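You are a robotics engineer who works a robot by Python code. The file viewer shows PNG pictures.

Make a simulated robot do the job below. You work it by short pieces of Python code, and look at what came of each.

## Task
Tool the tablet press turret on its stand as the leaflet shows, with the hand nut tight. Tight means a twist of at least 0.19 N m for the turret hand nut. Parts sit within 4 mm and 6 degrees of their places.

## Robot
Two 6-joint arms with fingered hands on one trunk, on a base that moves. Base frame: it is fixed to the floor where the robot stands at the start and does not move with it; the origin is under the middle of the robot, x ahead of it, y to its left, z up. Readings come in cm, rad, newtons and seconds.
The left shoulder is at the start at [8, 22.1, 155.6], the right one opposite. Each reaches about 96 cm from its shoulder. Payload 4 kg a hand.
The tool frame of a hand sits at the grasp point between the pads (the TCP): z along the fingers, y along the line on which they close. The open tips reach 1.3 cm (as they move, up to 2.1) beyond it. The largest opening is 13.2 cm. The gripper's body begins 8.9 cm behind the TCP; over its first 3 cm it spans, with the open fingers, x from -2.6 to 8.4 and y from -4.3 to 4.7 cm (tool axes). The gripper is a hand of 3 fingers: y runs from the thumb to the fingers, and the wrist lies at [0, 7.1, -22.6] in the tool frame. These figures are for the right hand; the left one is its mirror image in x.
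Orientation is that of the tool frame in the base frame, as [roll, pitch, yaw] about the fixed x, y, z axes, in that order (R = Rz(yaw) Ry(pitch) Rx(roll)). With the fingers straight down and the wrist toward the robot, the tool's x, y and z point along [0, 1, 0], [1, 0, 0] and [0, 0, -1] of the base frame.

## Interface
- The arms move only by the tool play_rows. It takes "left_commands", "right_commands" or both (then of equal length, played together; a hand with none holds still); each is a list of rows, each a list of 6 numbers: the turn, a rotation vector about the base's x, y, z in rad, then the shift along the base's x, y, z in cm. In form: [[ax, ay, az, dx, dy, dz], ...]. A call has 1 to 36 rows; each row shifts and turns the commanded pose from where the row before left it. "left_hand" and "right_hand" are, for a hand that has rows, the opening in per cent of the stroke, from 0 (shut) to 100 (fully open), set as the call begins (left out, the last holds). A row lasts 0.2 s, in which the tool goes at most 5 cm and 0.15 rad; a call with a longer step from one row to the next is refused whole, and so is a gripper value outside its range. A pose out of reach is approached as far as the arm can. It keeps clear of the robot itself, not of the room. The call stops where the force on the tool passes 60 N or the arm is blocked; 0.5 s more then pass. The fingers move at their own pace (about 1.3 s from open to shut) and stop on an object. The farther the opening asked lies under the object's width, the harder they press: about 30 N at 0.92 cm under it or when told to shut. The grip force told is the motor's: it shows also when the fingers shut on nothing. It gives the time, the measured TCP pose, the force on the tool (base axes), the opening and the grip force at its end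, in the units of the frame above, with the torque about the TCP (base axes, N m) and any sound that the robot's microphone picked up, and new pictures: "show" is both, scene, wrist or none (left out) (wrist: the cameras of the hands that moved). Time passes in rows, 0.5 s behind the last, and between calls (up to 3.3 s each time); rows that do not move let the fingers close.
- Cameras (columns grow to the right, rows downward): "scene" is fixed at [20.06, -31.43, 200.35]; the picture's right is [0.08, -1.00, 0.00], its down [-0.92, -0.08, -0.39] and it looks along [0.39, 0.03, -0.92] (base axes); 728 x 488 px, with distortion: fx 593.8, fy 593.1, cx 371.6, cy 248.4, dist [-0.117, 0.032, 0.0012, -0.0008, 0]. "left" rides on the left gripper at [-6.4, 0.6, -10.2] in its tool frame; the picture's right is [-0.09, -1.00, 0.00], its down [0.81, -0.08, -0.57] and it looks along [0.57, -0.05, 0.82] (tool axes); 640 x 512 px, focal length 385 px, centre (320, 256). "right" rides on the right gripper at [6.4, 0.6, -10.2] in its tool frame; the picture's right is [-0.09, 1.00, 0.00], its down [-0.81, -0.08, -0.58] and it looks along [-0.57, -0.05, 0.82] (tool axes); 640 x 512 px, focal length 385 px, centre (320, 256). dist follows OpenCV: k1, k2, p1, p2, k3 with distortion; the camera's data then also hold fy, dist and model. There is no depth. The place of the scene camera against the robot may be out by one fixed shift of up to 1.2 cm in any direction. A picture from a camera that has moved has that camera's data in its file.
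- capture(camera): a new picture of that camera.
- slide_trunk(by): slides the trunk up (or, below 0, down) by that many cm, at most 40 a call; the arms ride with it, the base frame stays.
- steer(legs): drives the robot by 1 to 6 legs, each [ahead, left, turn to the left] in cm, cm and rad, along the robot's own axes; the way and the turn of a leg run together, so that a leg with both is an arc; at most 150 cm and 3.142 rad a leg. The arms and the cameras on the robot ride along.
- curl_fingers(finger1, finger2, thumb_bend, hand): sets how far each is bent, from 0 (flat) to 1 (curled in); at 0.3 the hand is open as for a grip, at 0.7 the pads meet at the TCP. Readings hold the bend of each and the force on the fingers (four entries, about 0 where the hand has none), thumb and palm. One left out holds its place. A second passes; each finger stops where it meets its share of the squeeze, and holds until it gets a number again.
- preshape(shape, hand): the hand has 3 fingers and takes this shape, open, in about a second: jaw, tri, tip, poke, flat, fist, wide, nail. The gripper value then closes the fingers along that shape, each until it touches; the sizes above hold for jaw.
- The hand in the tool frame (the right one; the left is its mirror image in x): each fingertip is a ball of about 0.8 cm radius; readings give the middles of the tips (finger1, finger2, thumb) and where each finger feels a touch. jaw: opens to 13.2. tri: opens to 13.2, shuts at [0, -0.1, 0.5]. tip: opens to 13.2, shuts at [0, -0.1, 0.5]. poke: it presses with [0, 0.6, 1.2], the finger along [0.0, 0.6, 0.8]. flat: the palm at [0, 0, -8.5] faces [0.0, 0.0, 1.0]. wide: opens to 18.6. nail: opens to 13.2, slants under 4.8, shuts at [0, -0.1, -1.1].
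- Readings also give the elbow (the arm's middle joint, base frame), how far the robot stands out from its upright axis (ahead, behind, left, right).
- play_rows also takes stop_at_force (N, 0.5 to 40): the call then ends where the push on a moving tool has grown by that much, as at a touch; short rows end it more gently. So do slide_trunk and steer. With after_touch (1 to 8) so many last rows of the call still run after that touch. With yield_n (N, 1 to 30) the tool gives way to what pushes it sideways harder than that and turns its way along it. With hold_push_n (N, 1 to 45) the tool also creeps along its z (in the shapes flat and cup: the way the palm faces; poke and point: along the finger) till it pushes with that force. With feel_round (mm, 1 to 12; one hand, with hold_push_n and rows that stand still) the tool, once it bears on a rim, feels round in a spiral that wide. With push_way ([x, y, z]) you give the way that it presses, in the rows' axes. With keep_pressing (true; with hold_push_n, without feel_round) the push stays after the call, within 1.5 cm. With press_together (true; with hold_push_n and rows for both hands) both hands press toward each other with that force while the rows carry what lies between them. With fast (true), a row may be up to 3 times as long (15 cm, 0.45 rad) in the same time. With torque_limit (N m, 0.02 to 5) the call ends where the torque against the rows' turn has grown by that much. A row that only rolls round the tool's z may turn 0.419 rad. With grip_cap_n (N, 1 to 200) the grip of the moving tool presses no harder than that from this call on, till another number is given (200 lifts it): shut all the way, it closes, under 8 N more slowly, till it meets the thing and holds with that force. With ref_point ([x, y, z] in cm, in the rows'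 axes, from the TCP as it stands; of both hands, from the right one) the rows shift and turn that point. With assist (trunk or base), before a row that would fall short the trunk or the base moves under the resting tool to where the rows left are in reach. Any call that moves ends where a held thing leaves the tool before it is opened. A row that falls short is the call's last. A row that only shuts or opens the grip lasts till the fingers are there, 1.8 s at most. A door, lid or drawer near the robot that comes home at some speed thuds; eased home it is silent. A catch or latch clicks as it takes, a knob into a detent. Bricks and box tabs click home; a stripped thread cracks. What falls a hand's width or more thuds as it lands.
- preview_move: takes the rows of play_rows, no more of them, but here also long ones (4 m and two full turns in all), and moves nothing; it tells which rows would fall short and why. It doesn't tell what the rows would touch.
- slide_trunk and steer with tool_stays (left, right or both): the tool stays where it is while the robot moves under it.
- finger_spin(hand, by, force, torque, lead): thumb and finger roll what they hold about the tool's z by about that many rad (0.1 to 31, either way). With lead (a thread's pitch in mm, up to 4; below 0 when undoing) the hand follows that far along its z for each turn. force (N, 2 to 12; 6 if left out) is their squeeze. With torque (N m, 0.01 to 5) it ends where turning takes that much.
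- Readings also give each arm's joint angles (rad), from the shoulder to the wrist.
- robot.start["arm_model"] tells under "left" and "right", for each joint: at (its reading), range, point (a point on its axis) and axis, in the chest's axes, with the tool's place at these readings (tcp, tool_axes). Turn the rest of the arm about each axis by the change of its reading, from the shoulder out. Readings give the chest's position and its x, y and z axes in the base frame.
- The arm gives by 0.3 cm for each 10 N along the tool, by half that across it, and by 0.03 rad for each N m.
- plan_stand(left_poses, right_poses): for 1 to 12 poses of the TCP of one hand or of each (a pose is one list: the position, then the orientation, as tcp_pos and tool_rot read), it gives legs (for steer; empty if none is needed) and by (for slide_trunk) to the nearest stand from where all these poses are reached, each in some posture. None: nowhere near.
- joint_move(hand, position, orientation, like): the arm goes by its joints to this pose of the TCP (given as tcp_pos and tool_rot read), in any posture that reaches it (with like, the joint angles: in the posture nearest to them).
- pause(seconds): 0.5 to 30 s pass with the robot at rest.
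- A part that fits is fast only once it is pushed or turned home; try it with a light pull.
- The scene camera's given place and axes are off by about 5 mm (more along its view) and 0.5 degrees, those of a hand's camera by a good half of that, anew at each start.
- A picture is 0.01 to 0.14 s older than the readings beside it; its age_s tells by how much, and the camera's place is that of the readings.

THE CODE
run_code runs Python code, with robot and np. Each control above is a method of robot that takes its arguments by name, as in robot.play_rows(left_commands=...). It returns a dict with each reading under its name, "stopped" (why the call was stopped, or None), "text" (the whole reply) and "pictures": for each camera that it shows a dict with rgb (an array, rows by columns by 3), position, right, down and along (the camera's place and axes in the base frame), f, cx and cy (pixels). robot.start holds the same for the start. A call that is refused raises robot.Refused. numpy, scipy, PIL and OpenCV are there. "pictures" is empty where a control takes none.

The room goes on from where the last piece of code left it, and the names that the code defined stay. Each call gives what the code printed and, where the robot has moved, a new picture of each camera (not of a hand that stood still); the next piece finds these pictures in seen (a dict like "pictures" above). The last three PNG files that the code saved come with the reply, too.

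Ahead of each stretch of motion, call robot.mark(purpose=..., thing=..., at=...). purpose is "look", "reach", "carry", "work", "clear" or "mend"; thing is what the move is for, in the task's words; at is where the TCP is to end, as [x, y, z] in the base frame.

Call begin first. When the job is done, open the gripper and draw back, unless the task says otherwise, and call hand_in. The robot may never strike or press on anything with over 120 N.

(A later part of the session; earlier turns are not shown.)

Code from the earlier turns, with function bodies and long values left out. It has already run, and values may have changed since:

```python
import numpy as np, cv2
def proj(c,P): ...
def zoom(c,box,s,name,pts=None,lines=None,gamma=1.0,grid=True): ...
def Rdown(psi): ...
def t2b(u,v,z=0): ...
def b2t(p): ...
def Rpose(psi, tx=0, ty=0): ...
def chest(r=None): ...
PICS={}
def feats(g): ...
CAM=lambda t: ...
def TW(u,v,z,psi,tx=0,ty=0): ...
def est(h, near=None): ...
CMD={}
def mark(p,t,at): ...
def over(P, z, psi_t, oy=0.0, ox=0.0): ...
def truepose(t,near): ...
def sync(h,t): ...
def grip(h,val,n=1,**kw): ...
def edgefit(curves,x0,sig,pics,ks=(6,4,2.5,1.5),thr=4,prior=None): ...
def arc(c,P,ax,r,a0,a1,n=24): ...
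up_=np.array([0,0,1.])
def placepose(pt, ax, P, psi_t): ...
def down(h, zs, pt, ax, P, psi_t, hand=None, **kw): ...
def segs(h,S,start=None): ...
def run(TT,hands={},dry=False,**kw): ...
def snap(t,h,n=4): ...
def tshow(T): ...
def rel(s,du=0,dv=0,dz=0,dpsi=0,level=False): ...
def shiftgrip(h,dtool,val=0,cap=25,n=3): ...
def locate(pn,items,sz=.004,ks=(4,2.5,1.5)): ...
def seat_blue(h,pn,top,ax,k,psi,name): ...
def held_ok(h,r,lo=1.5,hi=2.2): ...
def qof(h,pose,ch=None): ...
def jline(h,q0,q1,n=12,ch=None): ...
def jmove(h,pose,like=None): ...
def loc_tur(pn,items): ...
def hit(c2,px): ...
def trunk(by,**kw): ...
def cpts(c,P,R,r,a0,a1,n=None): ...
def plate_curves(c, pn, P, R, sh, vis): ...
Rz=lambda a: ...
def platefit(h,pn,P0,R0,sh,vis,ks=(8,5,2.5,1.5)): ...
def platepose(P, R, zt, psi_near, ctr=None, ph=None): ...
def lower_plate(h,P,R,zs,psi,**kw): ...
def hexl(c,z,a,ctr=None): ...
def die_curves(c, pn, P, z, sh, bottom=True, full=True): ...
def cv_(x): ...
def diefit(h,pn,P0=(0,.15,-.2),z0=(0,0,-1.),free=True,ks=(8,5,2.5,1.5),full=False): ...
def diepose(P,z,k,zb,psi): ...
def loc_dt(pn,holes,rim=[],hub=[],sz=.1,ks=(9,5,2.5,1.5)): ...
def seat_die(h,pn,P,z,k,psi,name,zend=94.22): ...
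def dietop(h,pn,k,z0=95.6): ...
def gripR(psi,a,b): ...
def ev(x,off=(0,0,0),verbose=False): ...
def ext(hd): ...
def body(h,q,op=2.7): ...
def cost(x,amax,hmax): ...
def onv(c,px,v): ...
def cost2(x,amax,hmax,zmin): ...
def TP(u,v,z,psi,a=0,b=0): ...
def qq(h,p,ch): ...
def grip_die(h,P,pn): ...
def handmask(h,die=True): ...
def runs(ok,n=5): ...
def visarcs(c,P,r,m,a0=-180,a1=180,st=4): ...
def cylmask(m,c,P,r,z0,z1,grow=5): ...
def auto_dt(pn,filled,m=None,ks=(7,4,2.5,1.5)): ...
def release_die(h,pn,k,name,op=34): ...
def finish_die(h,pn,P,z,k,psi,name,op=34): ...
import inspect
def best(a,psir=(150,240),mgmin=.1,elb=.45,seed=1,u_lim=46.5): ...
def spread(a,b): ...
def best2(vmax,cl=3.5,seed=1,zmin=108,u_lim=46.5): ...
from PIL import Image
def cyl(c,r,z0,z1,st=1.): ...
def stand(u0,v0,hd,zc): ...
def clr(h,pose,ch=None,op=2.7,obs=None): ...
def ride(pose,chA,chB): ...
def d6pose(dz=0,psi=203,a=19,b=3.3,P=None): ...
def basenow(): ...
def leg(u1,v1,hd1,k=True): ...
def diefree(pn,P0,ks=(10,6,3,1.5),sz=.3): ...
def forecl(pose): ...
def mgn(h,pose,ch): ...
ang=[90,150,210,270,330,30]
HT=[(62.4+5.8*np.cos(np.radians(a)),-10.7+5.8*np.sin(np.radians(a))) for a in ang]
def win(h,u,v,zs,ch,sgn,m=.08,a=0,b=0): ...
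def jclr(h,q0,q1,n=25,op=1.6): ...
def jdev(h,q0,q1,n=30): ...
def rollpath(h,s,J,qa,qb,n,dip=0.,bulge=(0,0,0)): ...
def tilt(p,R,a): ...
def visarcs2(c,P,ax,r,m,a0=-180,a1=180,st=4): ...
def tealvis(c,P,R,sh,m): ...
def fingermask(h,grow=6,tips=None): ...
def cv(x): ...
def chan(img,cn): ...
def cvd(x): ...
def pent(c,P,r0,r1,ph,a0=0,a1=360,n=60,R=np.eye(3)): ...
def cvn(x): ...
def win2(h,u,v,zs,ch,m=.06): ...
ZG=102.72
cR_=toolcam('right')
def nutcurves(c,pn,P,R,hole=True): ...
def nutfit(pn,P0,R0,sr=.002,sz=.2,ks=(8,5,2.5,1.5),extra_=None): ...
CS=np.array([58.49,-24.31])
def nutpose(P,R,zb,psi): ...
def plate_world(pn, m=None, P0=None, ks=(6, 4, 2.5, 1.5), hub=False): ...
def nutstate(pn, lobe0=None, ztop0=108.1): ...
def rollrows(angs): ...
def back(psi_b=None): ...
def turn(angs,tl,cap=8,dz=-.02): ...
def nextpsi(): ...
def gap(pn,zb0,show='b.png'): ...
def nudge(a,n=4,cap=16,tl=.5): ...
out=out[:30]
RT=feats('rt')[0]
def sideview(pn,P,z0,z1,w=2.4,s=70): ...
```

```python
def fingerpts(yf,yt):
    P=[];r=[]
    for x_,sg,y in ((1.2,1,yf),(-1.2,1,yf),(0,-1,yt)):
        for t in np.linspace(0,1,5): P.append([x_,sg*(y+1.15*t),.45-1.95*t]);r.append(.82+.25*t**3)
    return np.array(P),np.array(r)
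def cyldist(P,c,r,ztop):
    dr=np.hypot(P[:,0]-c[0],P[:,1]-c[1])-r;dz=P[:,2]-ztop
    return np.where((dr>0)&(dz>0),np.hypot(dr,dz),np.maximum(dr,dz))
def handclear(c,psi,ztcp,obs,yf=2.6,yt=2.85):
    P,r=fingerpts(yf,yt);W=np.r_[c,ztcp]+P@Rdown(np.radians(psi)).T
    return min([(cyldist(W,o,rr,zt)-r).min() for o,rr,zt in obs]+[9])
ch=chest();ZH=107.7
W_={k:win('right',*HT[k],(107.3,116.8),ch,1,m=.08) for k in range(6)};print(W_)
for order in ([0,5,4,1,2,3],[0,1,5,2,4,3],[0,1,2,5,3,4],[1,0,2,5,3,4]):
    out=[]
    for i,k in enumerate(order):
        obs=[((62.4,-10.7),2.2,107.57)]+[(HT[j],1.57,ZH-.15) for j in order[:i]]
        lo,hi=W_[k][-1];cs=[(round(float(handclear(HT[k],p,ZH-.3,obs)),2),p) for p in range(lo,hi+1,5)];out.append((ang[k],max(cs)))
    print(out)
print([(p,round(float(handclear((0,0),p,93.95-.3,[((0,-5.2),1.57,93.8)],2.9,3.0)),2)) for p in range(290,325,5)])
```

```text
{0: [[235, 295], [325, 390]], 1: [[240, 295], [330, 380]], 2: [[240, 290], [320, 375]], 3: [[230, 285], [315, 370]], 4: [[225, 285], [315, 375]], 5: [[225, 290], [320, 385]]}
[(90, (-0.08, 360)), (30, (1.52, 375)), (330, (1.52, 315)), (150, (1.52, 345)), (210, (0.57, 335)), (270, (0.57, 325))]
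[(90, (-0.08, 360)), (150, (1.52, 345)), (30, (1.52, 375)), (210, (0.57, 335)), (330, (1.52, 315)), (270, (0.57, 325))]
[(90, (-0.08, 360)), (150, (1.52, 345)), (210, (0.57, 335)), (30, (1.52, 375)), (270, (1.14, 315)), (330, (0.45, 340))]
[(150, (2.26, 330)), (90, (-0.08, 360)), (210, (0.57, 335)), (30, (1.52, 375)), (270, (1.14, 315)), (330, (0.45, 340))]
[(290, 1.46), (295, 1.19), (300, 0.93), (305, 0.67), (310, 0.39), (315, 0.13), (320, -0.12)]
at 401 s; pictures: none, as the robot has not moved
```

```python
ZR=93.93;PP=299
def headcurves(c,pn,top,ax,band=True):
    # top: centre of the head's top; ax: unit vector from head to tip
    o=[(pn,arc(c,top+ax*.35,-ax,1.57,-60,60,16),'y',0),(pn,arc(c,top+ax*.10,-ax,1.38,135,225,14),'y',0)]
    if band: o+=[(pn,arc(c,top+ax*2.48,-ax,1.255,-55,55,16),'r',0),(pn,arc(c,top+ax*3.68,-ax,1.255,-65,65,18),'r',0)]
    return o
s=CMD['right'];g=over(RT[0],ZR+2.2,PP,.1)
T=segs('right',[([rel(s,0,0,2.3)],1.6),([rel(s,2,-3.5,3.4,-6),TW(70,-23.5,106,322),rel(g,-.3,.6,2.5,2),g],4.2)])
print([(b2t(t[:3]).round(0),round(mgn('right',t,chest())[0],2)) for t in T])
mark('reach','red punch 1',over(RT[0],ZR-.3,PP,.1))
r=run({'right':T})
snap('R78','right');p_,R_=PICS['R78']['tcp'];top0=R_.T@(np.r_[RT[0][:2],ZR]-p_);ax0=R_.T@(-up_);print(top0,ax0)
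L=[k[1] for k in headcurves(cR_,'R78',top0,ax0)]
zoom(PICS['R78'],(220,80,420,270),5,'a.png',gamma=1,lines=L)
```

```text
[(array([ 62., -11., 107.]), np.float64(0.55)), (array([ 62., -11., 108.]), np.float64(0.53)), (array([ 62., -11., 109.]), np.float64(0.51)), (array([ 62., -11., 110.]), np.float64(0.49)), (array([ 63., -12., 110.]), np.float64(0.48)), (array([ 65., -16., 110.]), np.float64(0.49)), (array([ 67., -19., 109.]), np.float64(0.55)), (array([ 69., -22., 107.]), np.float64(0.56)), (array([ 70., -24., 105.]), np.float64(0.51)), (array([ 72., -27., 103.]), np.float64(0.45)), (array([ 73., -29., 101.]), np.float64(0.39)), (array([ 73., -30.,  98.]), np.float64(0.36)), (array([ 73., -31.,  96.]), np.float64(0.36))]
right 12 rows; margin 0.36 joint 6 row 11/12, max dq 0.10, min elbow 1.39
t 405.0 stopped None chest [10.41, -20.07, 158.17]
right [ 64.89 -46.05  96.3 ] par [-73.68   0.14  -0.06] F [0.1, 0.4, 0.2] M [-0.03, -0.04, 0.01] open 5.02 grip 0.1 q [-0.112, 0.187, 0.0, 1.405, 0.304, -0.949, 2.66]
   right cmd [ 64.87 -46.18  96.13 286.2    0.     0.  ] est-cmd [-0.01  0.19  0.08  0.04  0.09 -0.1 ]
[0.187 0.143 2.282] [0.001 0.002 1.   ]
at 405 s; pictures: scene, right, a.png
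```

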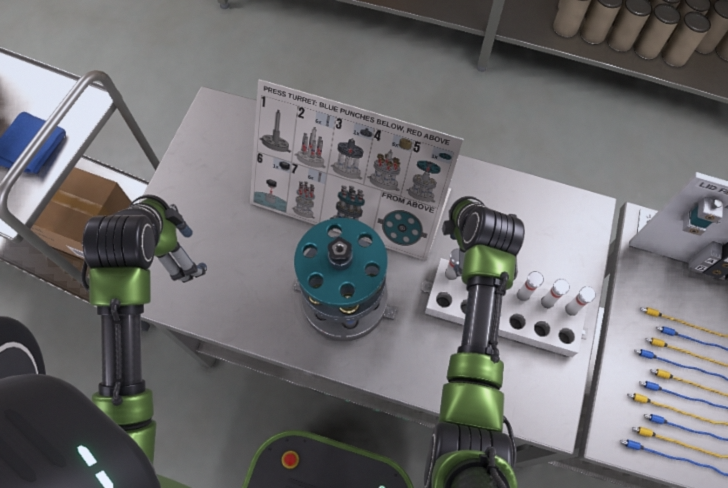

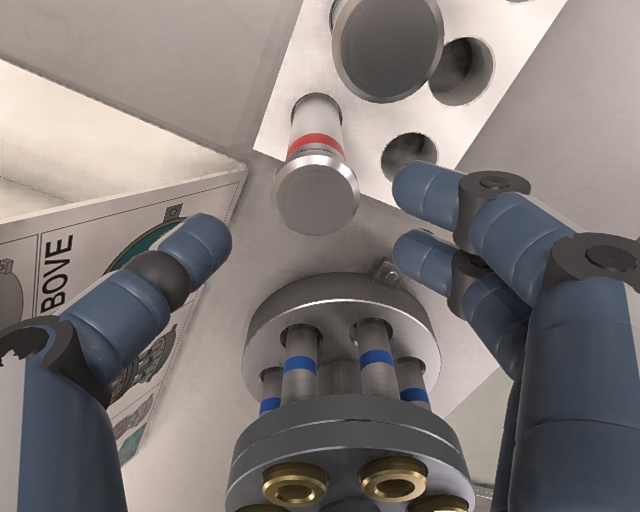

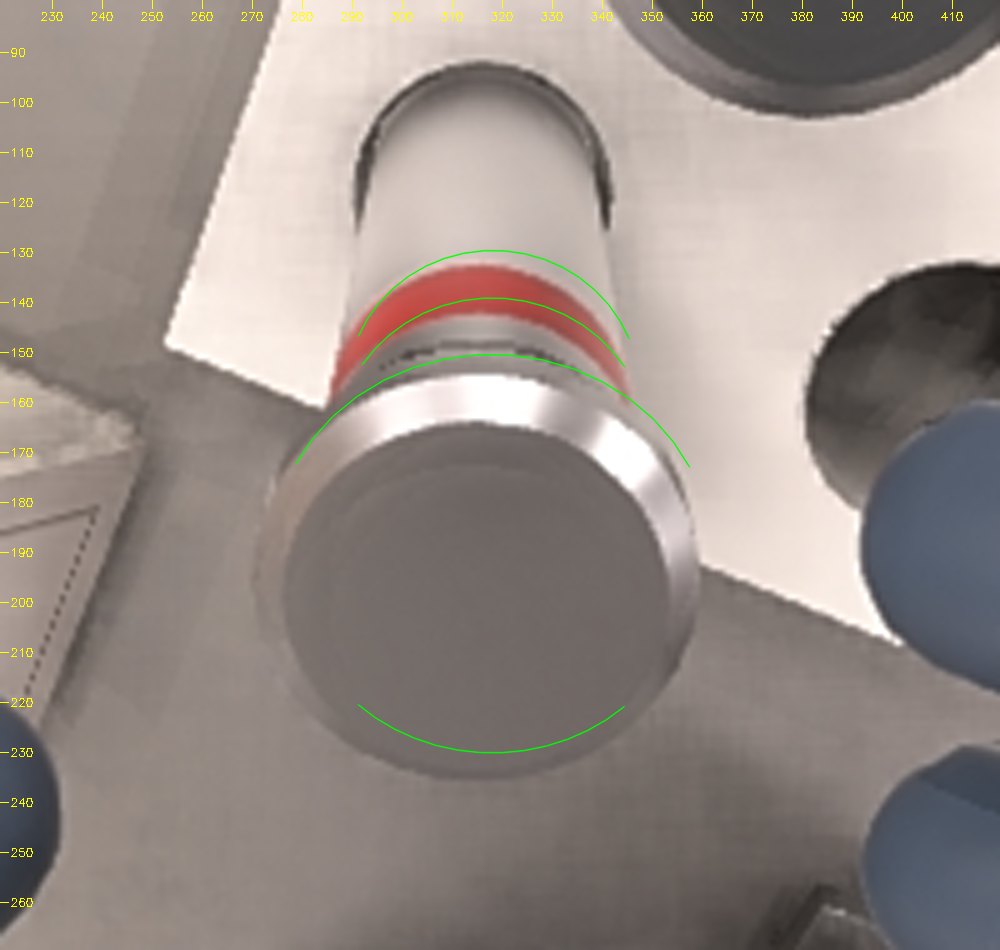

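```python
RH=feats('rh')[0]
def headc(c,pn,top,ax,sh,far=True):
    # sh: head r, depth of rim's upper edge, top-edge r, its depth, barrel r, band top, band bottom
    o=[(pn,arc(c,top+ax*sh[1],-ax,sh[0],-55,55,16),'y',0),(pn,arc(c,top+ax*sh[3],-ax,sh[2],-55,55,16),'y',0)]
    if far: o.append((pn,arc(c,top+ax*sh[3],-ax,sh[2],150,210,12),'y',0))
    o+=[(pn,arc(c,top+ax*sh[5],-ax,sh[4],-55,55,16),'r',0),(pn,arc(c,top+ax*sh[6],-ax,sh[4],-70,70,18),'r',0)]
    return o
def sides(c,pn,P,ax,r,d0,d1,cn='r',n=8):
    o=[]
    for sg in(-1,1):
        pts=[]
        for d in np.linspace(d0,d1,n):
            Q=P+ax*d;e=c['position']-Q;e-=ax*(e@ax);D=np.linalg.norm(e);e/=D;f=np.cross(ax,e);ca=r/D;pts.append(Q+r*(ca*e+sg*np.sqrt(1-ca*ca)*f))
        o.append((pn,proj(c,np.array(pts)),cn,0))
    return o
obs=[('R78',0),('R78',1),('R12',0),('R12',1),('R13',1),('R14',1),('R16',2),('R36',0)];pl=sorted(set(p for p,k in obs));CC={p:CAM(p) for p in pl}
SH0=np.array([1.57,.35,1.38,.10,1.255,2.48,3.68])
def cvp(x):
    o=[];sh=SH0+x[:7]
    for p,k in obs:
        c=dict(CC[p]);i=pl.index(p);c['position']=c['position']+x[14+3*i:17+3*i];top=np.r_[RT[k][:2]+x[8+2*k:10+2*k],ZR+x[7]]
        if (p,k)==('R78',1): o+=[(p,arc(c,top-up_*sh[1],up_,sh[0],100,260,24),'y',0)];continue
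        if p=='R36': o+=headc(c,p,top,-up_,sh)[3:];continue
        o+=headc(c,p,top,-up_,sh)+sides(c,p,top,-up_,sh[4],2.8,3.5)+[(p,arc(c,top-up_*(sh[1]+.05),up_,sh[0],a,a+24,6),'y',0) for a in(-102,78)]
    return o
x0=np.zeros(14+3*len(pl));x0[8:10]=[-.1,.1]
x,sd,q=edgefit(cvp,x0,[.05,.05,.05,.005,.03,.1,.1,.15]+[.15]*6+[.08]*(3*len(pl)),PICS,ks=(6,4,2.5,1.5));SHR=SH0+x[:7];print(SHR,ZR+x[7],sd[:8],x[8:14],x[14:].reshape(-1,3),np.mean([k[1] for k in q]))
Lc=cvp(x);zoom(PICS['R78'],(220,60,460,270),4,'a.png',lines=[k[1] for k in Lc if k[0]=='R78'])
q_=np.ravel(proj(CC['R13'],RT[1]-[0,0,2])).astype(int);zoom(PICS['R13'],(max(0,q_[0]-70),q_[1]-70,q_[0]+70,min(512,q_[1]+70)),6,'b.png',lines=[k[1] for k in Lc if k[0]=='R13'])
i=pl.index('R78');print('top in tool',R_.T@(np.r_[RT[0][:2]+x[8:10],ZR+x[7]]-x[14+3*i:17+3*i]-p_))
```

```text
[1.58  0.142 1.606 0.101 1.271 2.252 3.43 ] 93.9346695145786 [0.007 0.011 0.008 0.005 0.006 0.012 0.016 0.056] [ 0.085  0.06   0.059  0.04  -0.023 -0.022] [[-0.035 -0.02   0.114]
 [ 0.045  0.057 -0.028]
 [-0.007  0.028 -0.07 ]
 [ 0.006  0.006 -0.062]
 [-0.053 -0.015  0.016]
 [-0.005 -0.045  0.055]] 0.21385964912280703
top in tool [0.111 0.027 2.333]
at 405 s; pictures: a.png, b.png
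```

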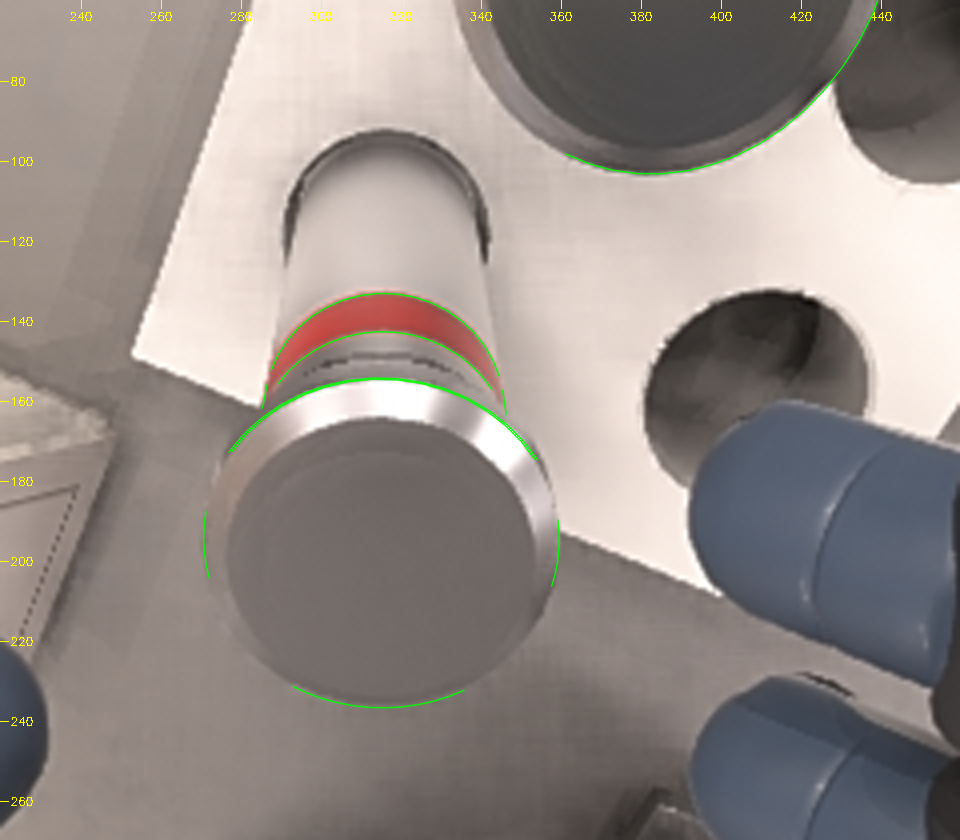

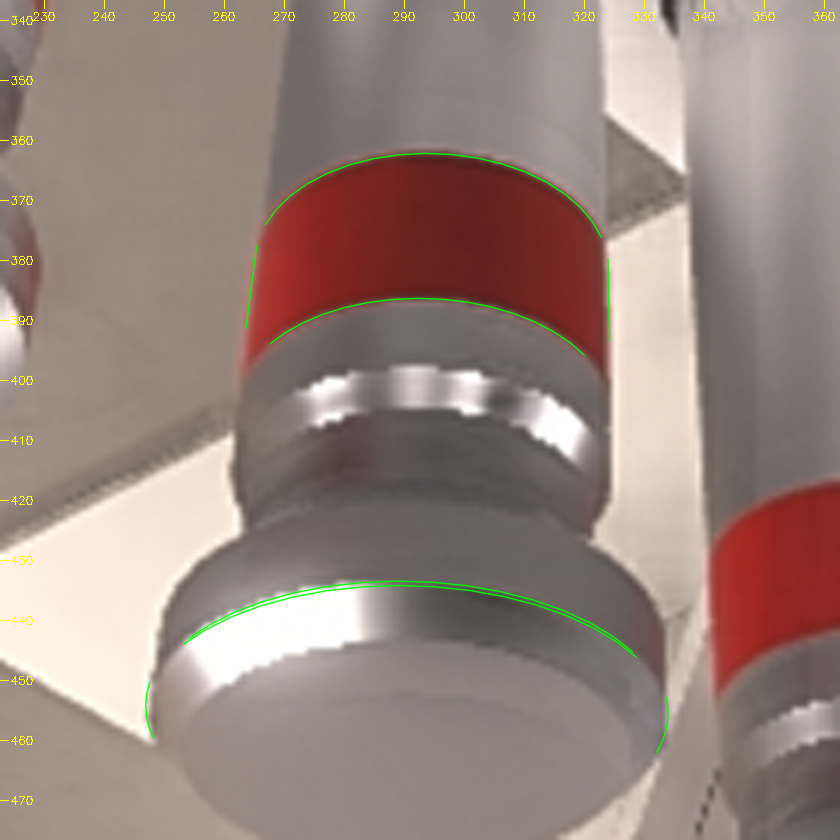

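```python
ZE=93.79
def redc(c,pn,E,ax,far=True):
    o=[(pn,arc(c,E,-ax,1.58,-55,55,16),'y',0),(pn,arc(c,E+ax*2.11,-ax,1.27,-50,50,16),'r',0),(pn,arc(c,E+ax*3.29,-ax,1.27,-65,65,18),'r',0)]
    if far: o.append((pn,arc(c,E,-ax,1.58,155,205,12),'y',0))
    return o
def redfit(pn,E0,ax0=(0,0,1.),sa=.001,sz=.1,ks=(5,3,1.5),more=None,sxy=.25):
    E0=np.array(E0,float);ax0=np.array(ax0,float)
    def un(x): a=ax0+np.r_[x[3:5],0];return E0+x[:3],a/np.linalg.norm(a)
    def cv(x): E,a=un(x);return redc(cR_,pn,E,a)+([] if more is None else more(pn,E,a))
    x,sd,q=edgefit(cv,np.zeros(5),[sxy,sxy,sz,sa,sa],PICS,ks=ks);E,a=un(x);print(pn,'rim in tool',E,'axis',a,'sd',sd,q);return E,a,[k[1] for k in cv(x)]
E,a,L=redfit('R78',[.111,.027,2.475],ax0)
sync('right','R78');Ew=p_+R_@E;print(Ew)
g=over(Ew,Ew[2]+.05,PP,.12)
r=run({'right':segs('right',[([g],1.3)])})
snap('R79','right');p_,R_=PICS['R79']['tcp'];E0=R_.T@(Ew-p_);print(E0);E,a,L=redfit('R79',E0,R_.T@(-up_))
zoom(PICS['R79'],(220,100,420,300),5,'a.png',gamma=1,lines=L)
```

```text
R78 rim in tool [0.132 0.027 2.415] axis [0.001 0.002 1.   ] sd [0.014 0.007 0.036 0.001 0.001] [(0.94, 0.18), (1.0, 0.05), (1.0, 0.06), (1.0, 0.04)]
sync [-0.01  0.19  0.08  0.04  0.09 -0.1 ]
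[ 64.871 -46.12   93.798]
right 4 rows; margin 0.36 joint 6 row 1/4, max dq 0.03, min elbow 1.30
t 406.1 stopped None chest [10.41, -20.08, 158.17]
right [ 64.99 -46.19  93.93] par [-73.85   0.05   0.23] F [-0.6, -0.6, 0.3] M [-0.02, 0.03, 0.0] open 5.02 grip 0.1 q [-0.108, 0.201, 0.0, 1.318, 0.321, -0.885, 2.63]
   right cmd [ 64.99 -46.09  93.85 286.2    0.     0.  ] est-cmd [-0.06 -0.02  0.   -0.03  0.1   0.21]
[-0.004  0.055  0.054]
R79 rim in tool [0.025 0.07  0.025] axis [ 0.003 -0.003  1.   ] sd [0.017 0.007 0.039 0.001 0.001] [(0.81, 0.2), (1.0, 0.05), (1.0, 0.05), (0.67, 0.14)]
at 406 s; pictures: scene, right, a.png
```

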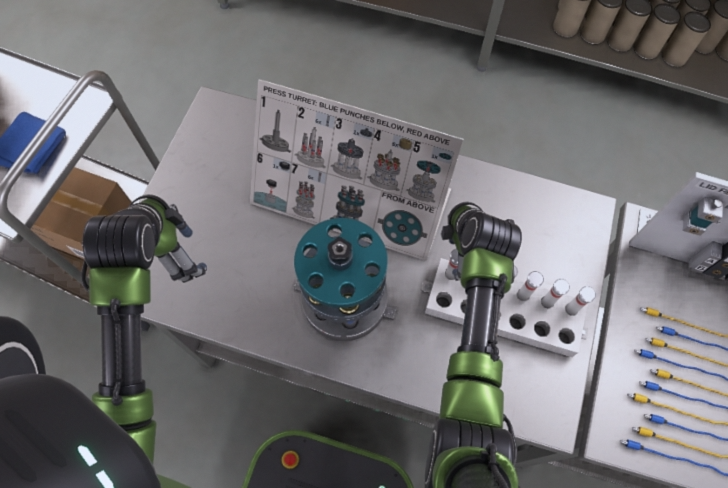

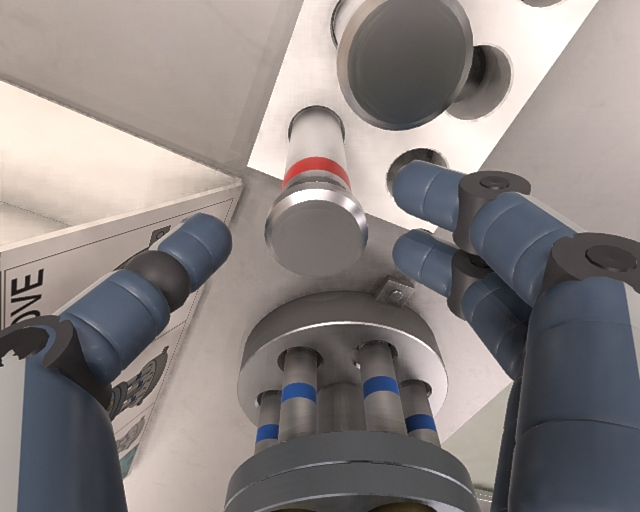

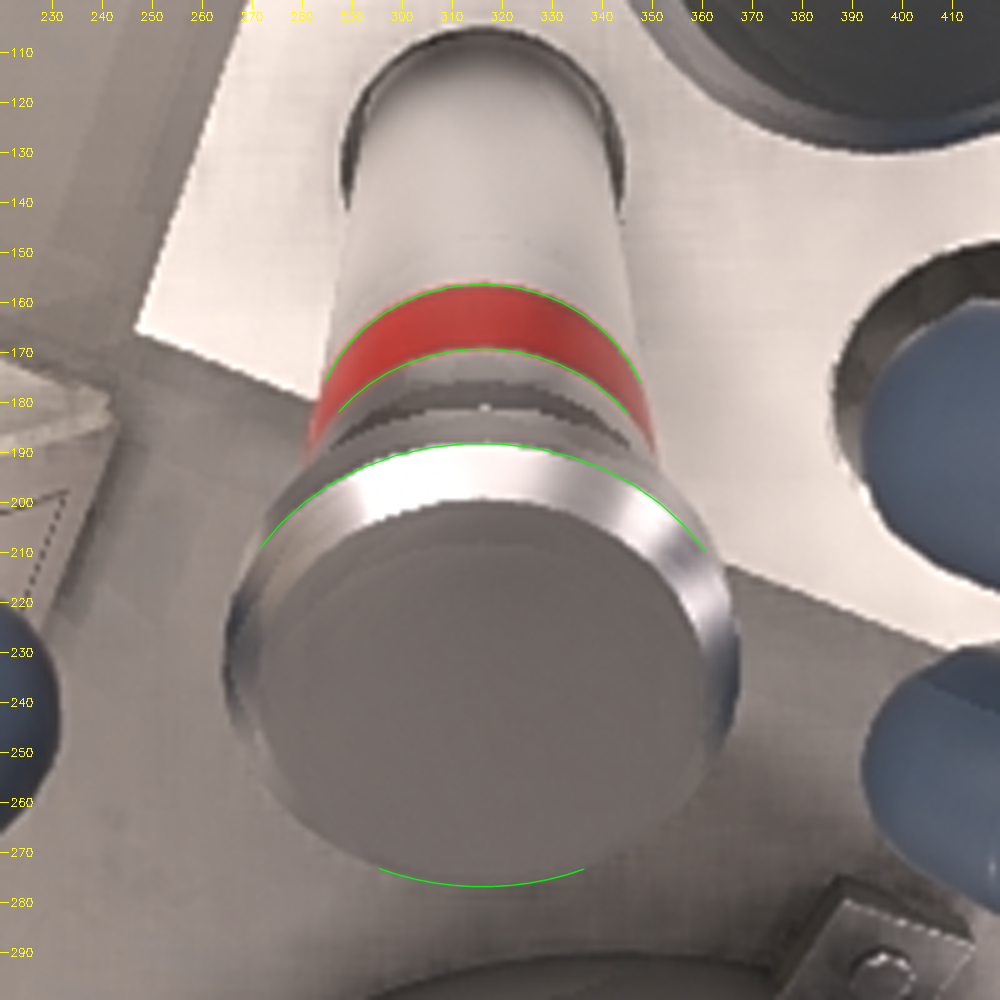

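```python
r=shiftgrip('right',[0,0,E[2]+.03],0,20,3);print(r['right_touch'])
snap('R80','right');E1,a1,L=redfit('R80',[E[0],.12,-.03],a,sa=.02)
assert held_ok('right',r,2.2,3.2)
s=CMD['right'];mark('carry','red punch 1',TW(*HT[1],107.5,330))
T=np.array([rel(s,0,0,z) for z in (0,.5,1.5,2.8,4.2,5.3,5.8)])
r=run({'right':T});print(r['right_finger forces'],r['right_fingertips'],r['right_touch'])
snap('R81','right');E2,a2,L=redfit('R81',E1,a1,sa=.02)
zoom(PICS['R81'],(230,80,410,290),5,'a.png',gamma=1,lines=L)
```

```text
t 407.8 stopped None chest [10.43, -20.09, 158.16]
right [ 65.19 -46.12  93.72] par [-73.97   0.05   0.23] F [0.2, -0.2, -0.8] M [-0.02, 0.04, 0.02] open 2.47 grip 20.3 q [-0.11, 0.204, 0.0, 1.309, 0.321, -0.881, 2.63]
  tips [[1.28, 2.01, 0.51], [-1.1, 2.04, 0.49], [0.01, -1.92, 0.33]] ff [10.3, 8.5, 0.0, 0.0, 17.9, 0.0]
[[0.88, 1.46, 0.48], [-0.79, 1.61, 0.41], [0.09, -1.29, 0.3]]
R80 rim in tool [-0.029  0.148 -0.081] axis [ 0.007 -0.002  1.   ] sd [0.019 0.011 0.04  0.003 0.005] [(0.81, 0.11), (1.0, 0.06), (1.0, 0.02), (0.92, 0.24)]
right 6 rows; margin 0.32 joint 6 row 6/6, max dq 0.04, min elbow 1.30
t 409.5 stopped None chest [10.43, -20.19, 158.17]
right [ 65.08 -46.14  99.62] par [-73.85   0.08   0.12] F [-0.4, 1.1, -5.1] M [-0.01, -0.01, -0.01] open 2.36 grip 19.9 q [-0.108, 0.188, 0.0, 1.501, 0.286, -1.047, 2.693]
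   right cmd [ 64.99 -46.09  99.59 286.2    0.     0.  ] est-cmd [ 0.03 -0.07  0.09 -0.02  0.11  0.1 ]
[10.2, 8.5, 0.1, 0.0, 17.5, 0.0] [[1.18, 2.02, 0.6], [-1.1, 2.04, 0.49], [0.01, -1.92, 0.33]] [[0.95, 1.47, 0.44], [-0.82, 1.57, 0.44], [0.08, -1.27, 0.28]]
R81 rim in tool [ 0.013  0.157 -0.091] axis [ 0.008 -0.027  1.   ] sd [0.017 0.011 0.034 0.003 0.005] [(0.88, 0.17), (1.0, 0.09), (1.0, 0.01), (0.75, 0.46)]
at 409 s; pictures: scene, right, a.png
```

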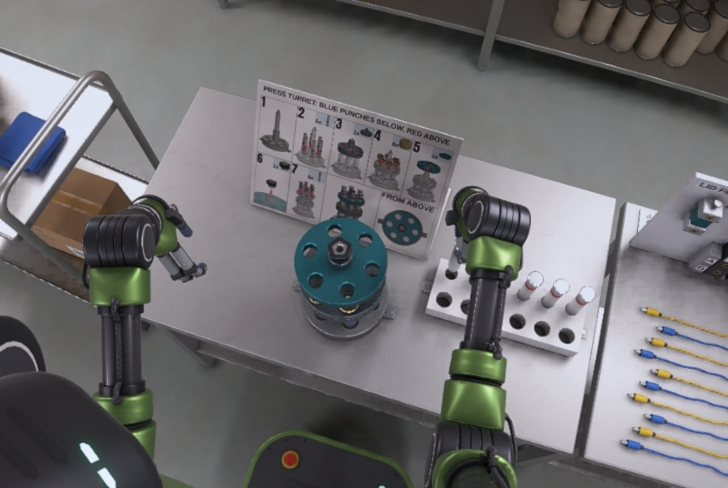

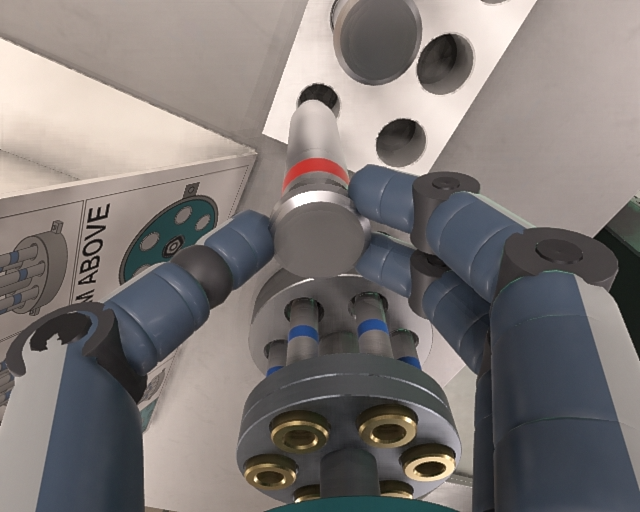

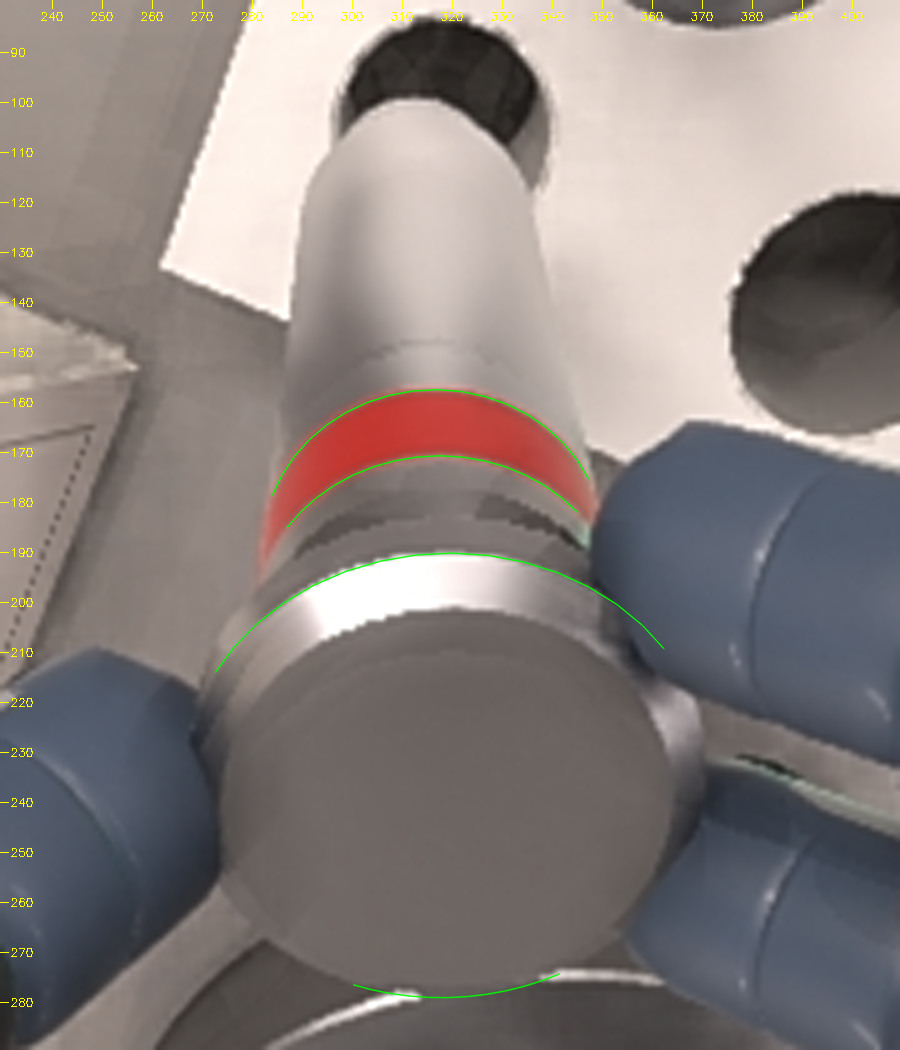

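```python
LP_=13.1
def tipc(pn,E,a): return [(pn,arc(cR_,E+a*LP_,-a,.97,-60,60,16),'y',0)]+sides(cR_,pn,E,a,1.26,4.2,9.5,'y',10)
E2,a2,L=redfit('R81',E2,a2,sa=.02,more=tipc)
zoom(PICS['R81'],(260,80,380,200),7,'a.png',gamma=1,lines=L)
GH=[np.r_[CS+5.8*np.array([np.cos(np.radians(77.33+60*k)),np.sin(np.radians(77.33+60*k))]),ZG] for k in range(6)]
def punchpose(E,a,k,ztip,psi): return placepose(E+a*LP_,a,np.r_[GH[k][:2],ztip],psi)
def tippath(T,E,a): return np.array([b2t(t[:3]+Rpose(*t[3:])@(E+a*LP_)) for t in T])
def tipclear(T,E,a,placed):
    D=np.concatenate([np.linspace(p,q,6) for p,q in zip(tippath(T,E,a)[:-1],tippath(T,E,a)[1:])]);o={}
    o['plate']=(cyldist(D,(62.4,-10.7),8.3+1.0,ZG)).min();o['nut']=cyldist(D,(62.4,-10.7),2.2+1.27,107.6).min()
    for j in placed: o[ang[j]]=cyldist(D,HT[j],1.58+1.27,ZH).min()
    return {k:round(float(v),1) for k,v in o.items()}
def via(E,a,u,v,ztip,psi): return placepose(E+a*LP_,a,t2b(u,v,ztip),psi)
g=punchpose(E2,a2,1,103.5,335)
T=segs('right',[([via(E2,a2,71.5,-29.3,94,304),via(E2,a2,66,-25,102.5,315),via(E2,a2,59.5,-19.5,104.4,326),via(E2,a2,55.8,-13,104.3,333),g],4.0)])
print(tippath(T,E2,a2).round(1),tipclear(T,E2,a2,[]));run({'right':T},dry=True)
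```

```text
R81 rim in tool [ 0.018  0.158 -0.103] axis [ 0.007 -0.027  1.   ] sd [0.016 0.008 0.034 0.001 0.001] [(0.88, 0.2), (1.0, 0.03), (1.0, 0.03), (0.67, 0.4), (0.94, 0.04), (0.7, 0.23), (0.7, 0.25)]
[[ 73.8 -30.6  86.6]
 [ 73.4 -30.4  88.5]
 [ 72.2 -29.8  92.1]
 [ 70.9 -28.8  95.6]
 [ 69.2 -27.6  98.8]
 [ 67.2 -25.9 101.6]
 [ 64.5 -23.8 103.2]
 [ 61.5 -21.6 104.1]
 [ 59.  -18.8 104.4]
 [ 56.9 -15.6 104.4]
 [ 55.7 -12.  104.2]
 [ 56.6  -9.1 103.8]
 [ 57.4  -7.9 103.5]] {'plate': 0.8, 'nut': 2.3}
right 12 rows; margin 0.23 joint 6 row 12/12, max dq 0.13, min elbow 1.49
PREVIEW every row is in reach
at 409 s; pictures: scene, a.png
```

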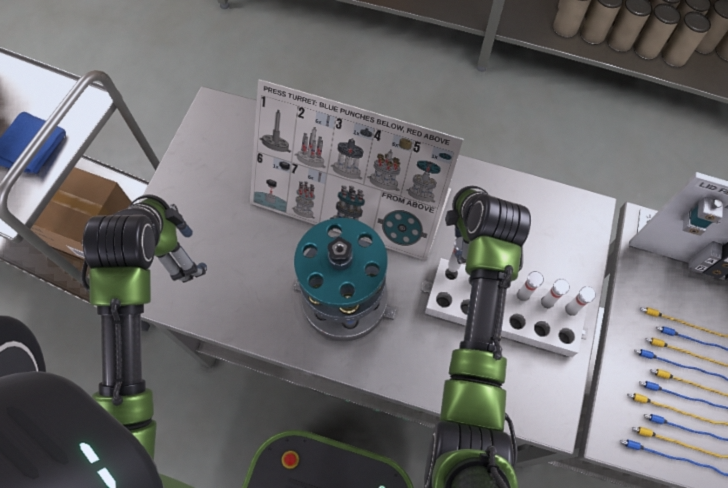

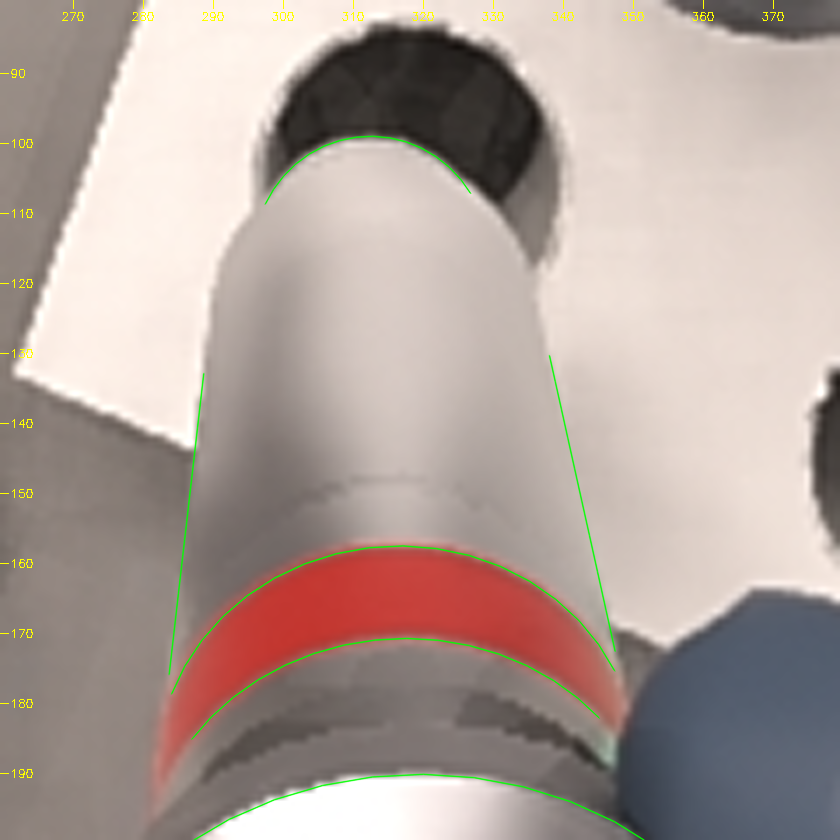

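```python
T=segs('right',[([via(E2,a2,71.5,-29.3,94,304),via(E2,a2,66,-25,102.8,315),via(E2,a2,59.5,-19.5,104.7,326),via(E2,a2,55.8,-13,104.5,333),g],3.6)])
r=run({'right':T});print(r['right_finger forces'])
def redmask(pn,E,a):
    m=fingermask('right',tips=PICS[pn]['tips']);t=np.zeros_like(m)
    q=np.r_[arc(cR_,E,-a,1.6,-180,180,24),arc(cR_,E+a*LP_,-a,1.2,-180,180,24)];cv2.fillConvexPoly(t,cv2.convexHull(q.astype(np.int32)),1);m=m|cv2.dilate(t,np.ones((11,11),np.uint8))
    c=CAM(pn);m=cylmask(m,c,CS,2.25,ZG,107.6)
    for j in PLACED: m=cylmask(m,c,GH[j],1.6,ZG,ZH)
    return m
PLACED=[]
def tipc2(pn,E,a): return [(pn,arc(cR_,E+a*LP_,-a,.97,-60,60,16),'teal',0)]+sides(cR_,pn,E,a,1.26,4.2,9.5,'teal',10)
snap('R82','right');snap('L82','left')
E3,a3,L=redfit('R82',E2,a2,sa=.02,more=tipc,sz=.05);La=plate_world('R82',redmask('R82',E3,a3))
e_=truepose('R82',g[3]);R_=Rpose(*e_[3:]);tipw=e_[:3]+R_@(E3+a3*LP_);print('tip',tipw,'hole',GH[1],'axis',R_@a3)
zoom(PICS['R82'],(160,20,480,290),3.5,'a.png',gamma=.9,lines=L+La)
plate_world('L82',fingermask('left',tips=PICS['L82']['tips']),hub=True);c=CAM('L82')
zoom(PICS['L82'],(120,320,280,480),6,'b.png',gamma=.9,lines=[arc(c,tipw,up_,.97,-90,90,20),arc(c,GH[1],up_,1.46,-180,180,30)])
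```

```text
right 13 rows; margin 0.23 joint 6 row 12/13, max dq 0.12, min elbow 1.49
t 413.0 stopped None chest [10.49, -20.0, 158.08]
right [ 54.59 -20.22 116.45] par [-37.63  -1.14   1.67] F [-0.7, 0.6, -5.2] M [0.02, 0.0, -0.01] open 2.39 grip 19.7 q [-0.661, 0.209, 0.0, 1.991, 0.29, -1.592, 2.777]
   right cmd [ 54.31 -20.24 116.49 322.2   -0.94   1.26] est-cmd [ 0.17  0.08 -0.07  0.14 -0.14  0.51]
[10.2, 9.7, 0.0, 0.0, 18.1, 0.0]
R82 rim in tool [ 0.024  0.137 -0.05 ] axis [-0.004 -0.022  1.   ] sd [0.012 0.008 0.023 0.002 0.002] [(0.94, 0.15), (1.0, 0.2), (1.0, 0.05), (1.0, 0.04), (0.62, 0.75), (0.5, 0.13), (0.7, 0.17)]
plate seen off by [ 0.132  0.126  0.077 -0.001] sd [0.006 0.007 0.019 0.001] 7 0.82
tip [ 54.013 -20.398 103.307] hole [ 54.225 -20.379 102.72 ] axis [-0.021  0.001 -1.   ]
plate seen off by [-0.148  0.136  0.196 -0.024] sd [0.031 0.069 0.031 0.004] 10 0.9
at 413 s; pictures: scene, right, a.png, b.png
```

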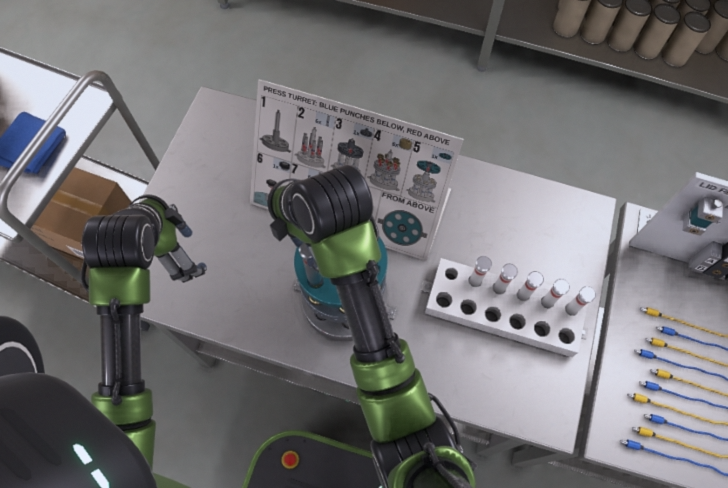

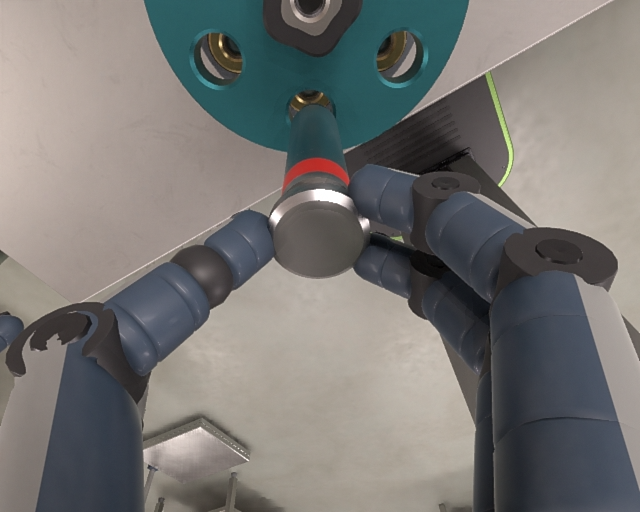

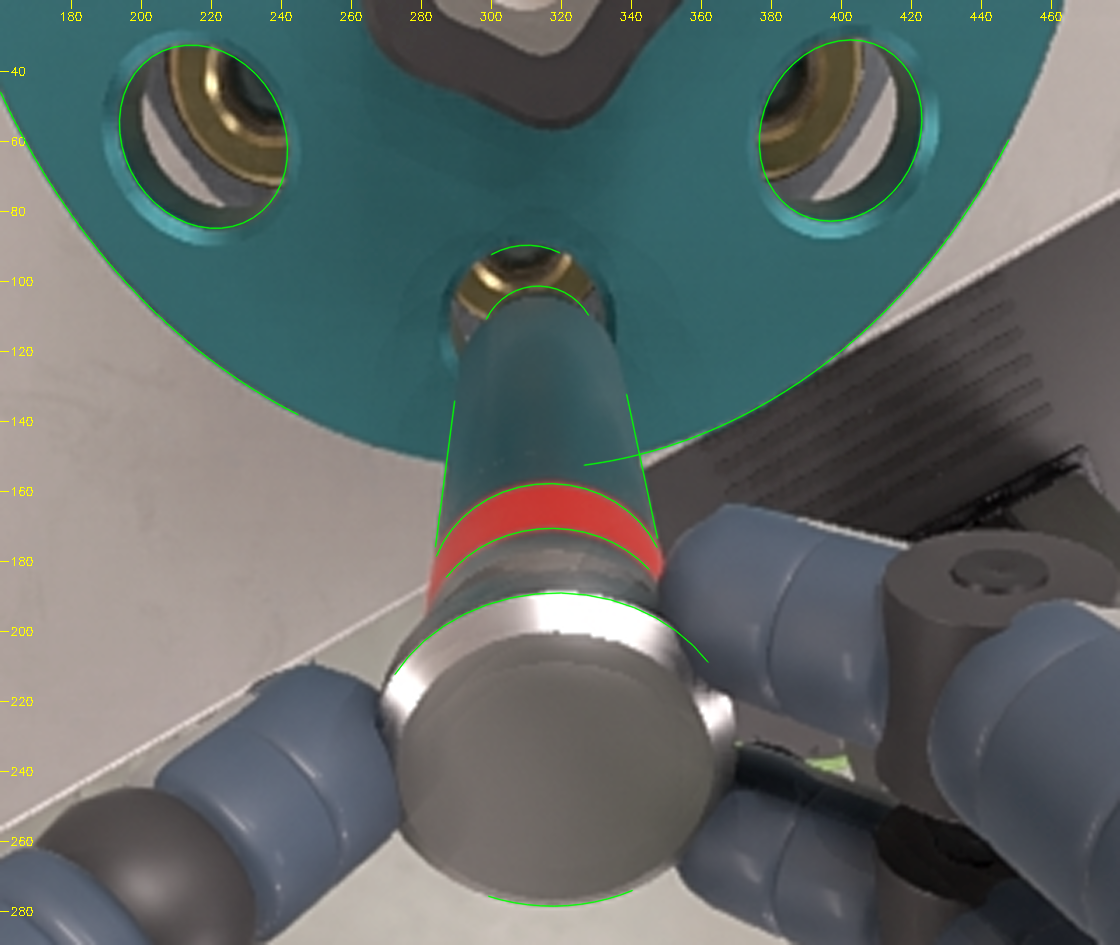

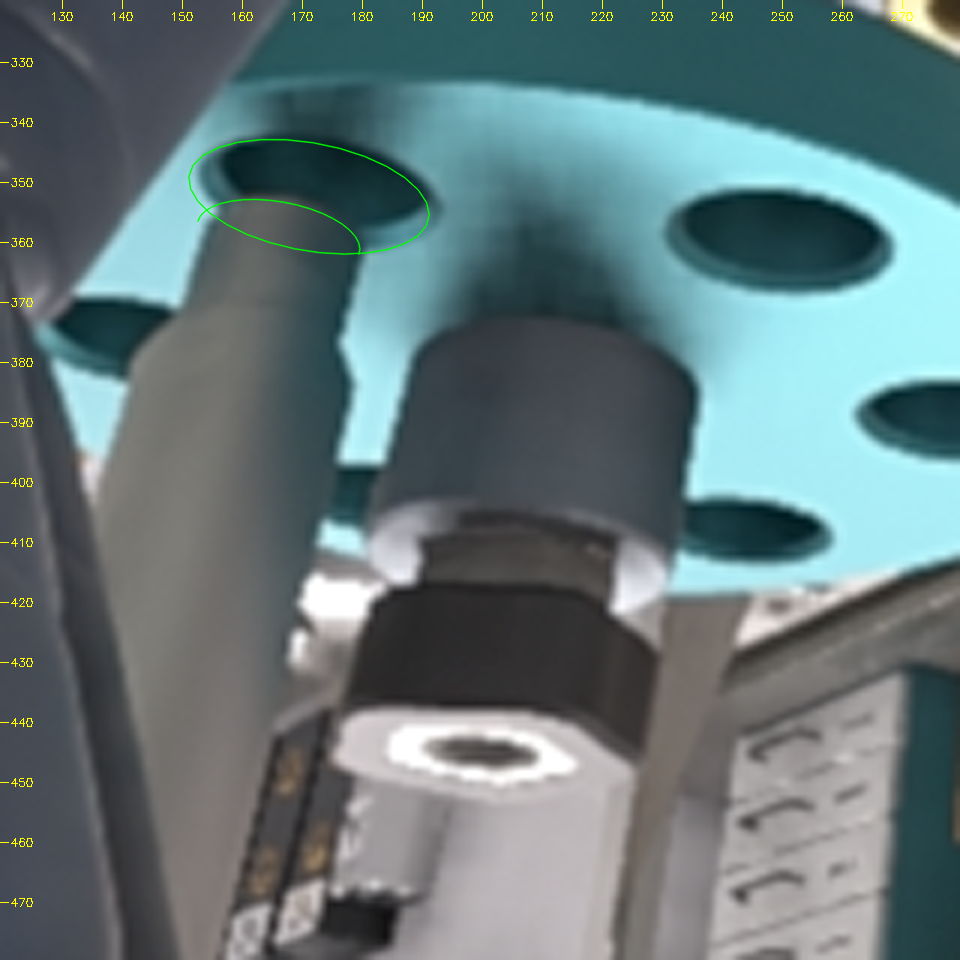

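```python
sync('right','R82');a3m=(2*a3+a2)/3;a3m/=np.linalg.norm(a3m);pt=E3+a3m*LP_
zs=[103.1,102.7]+list(np.arange(102.25,95.9,-.48))+[95.65,95.35,95.05,94.8,94.55,94.3,94.05,93.8,93.55]
r=down('right',zs,pt,a3m,GH[1],335,stop_at_force=4.5)
print(r['right_finger forces'])
snap('R83','right');snap('L83','left')
E4,a4,L=redfit('R83',E3,a3m,sa=.01,sz=.1);La=plate_world('R83',redmask('R83',E4,a4))
e_=truepose('R83',g[3]);R_=Rpose(*e_[3:]);print('rim',e_[:3]+R_@E4,'axis',R_@a4)
zoom(PICS['L83'],(100,240,330,480),4,'b.png',gamma=.8)
```

```text
sync [ 0.04 -0.05 -0.14  0.14 -0.14  0.51]
margin 0.24 joint 6 row 1/25, max dq 0.02, min elbow 1.82
t 418.2 stopped stopped in row 23 (right hand): the force on the tool changed by as much as was asked; the commanded pose now lies on the row's line, as far along as the tool got chest [10.47, -20.0, 158.08]
right [ 54.46 -20.51 107.93] par [-37.99  -0.98   0.48] F [0.2, 1.6, -1.9] M [0.08, -0.05, 0.0] open 2.44 grip 19.7 q [-0.665, 0.106, 0.0, 1.852, 0.286, -1.339, 2.707]
  est-cmd [ 0.04 -0.06  1.31 -0.16  0.13 -0.29] point at [ 54.331 -20.41   94.86 ]
   ["stopped in row 23 (right hand): the force on the tool changed by as much as was asked; the commanded pose now lies on the row's line, as far along as the tool got"]
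[11.7, 9.7, 0.0, 0.0, 20.4, 0.0]
R83 rim in tool [ 0.016  0.088 -0.049] axis [-0.012 -0.023  1.   ] sd [0.013 0.01  0.024 0.003 0.004] [(0.88, 0.0), (1.0, 0.13), (1.0, 0.01), (1.0, 0.01)]
plate seen off by [0.024 0.086 0.154 0.002] sd [0.005 0.005 0.009 0.001] 5 0.77
rim [ 54.264 -20.482 107.803] axis [-0.004  0.009 -1.   ]
at 418 s; pictures: scene, right, b.png
```

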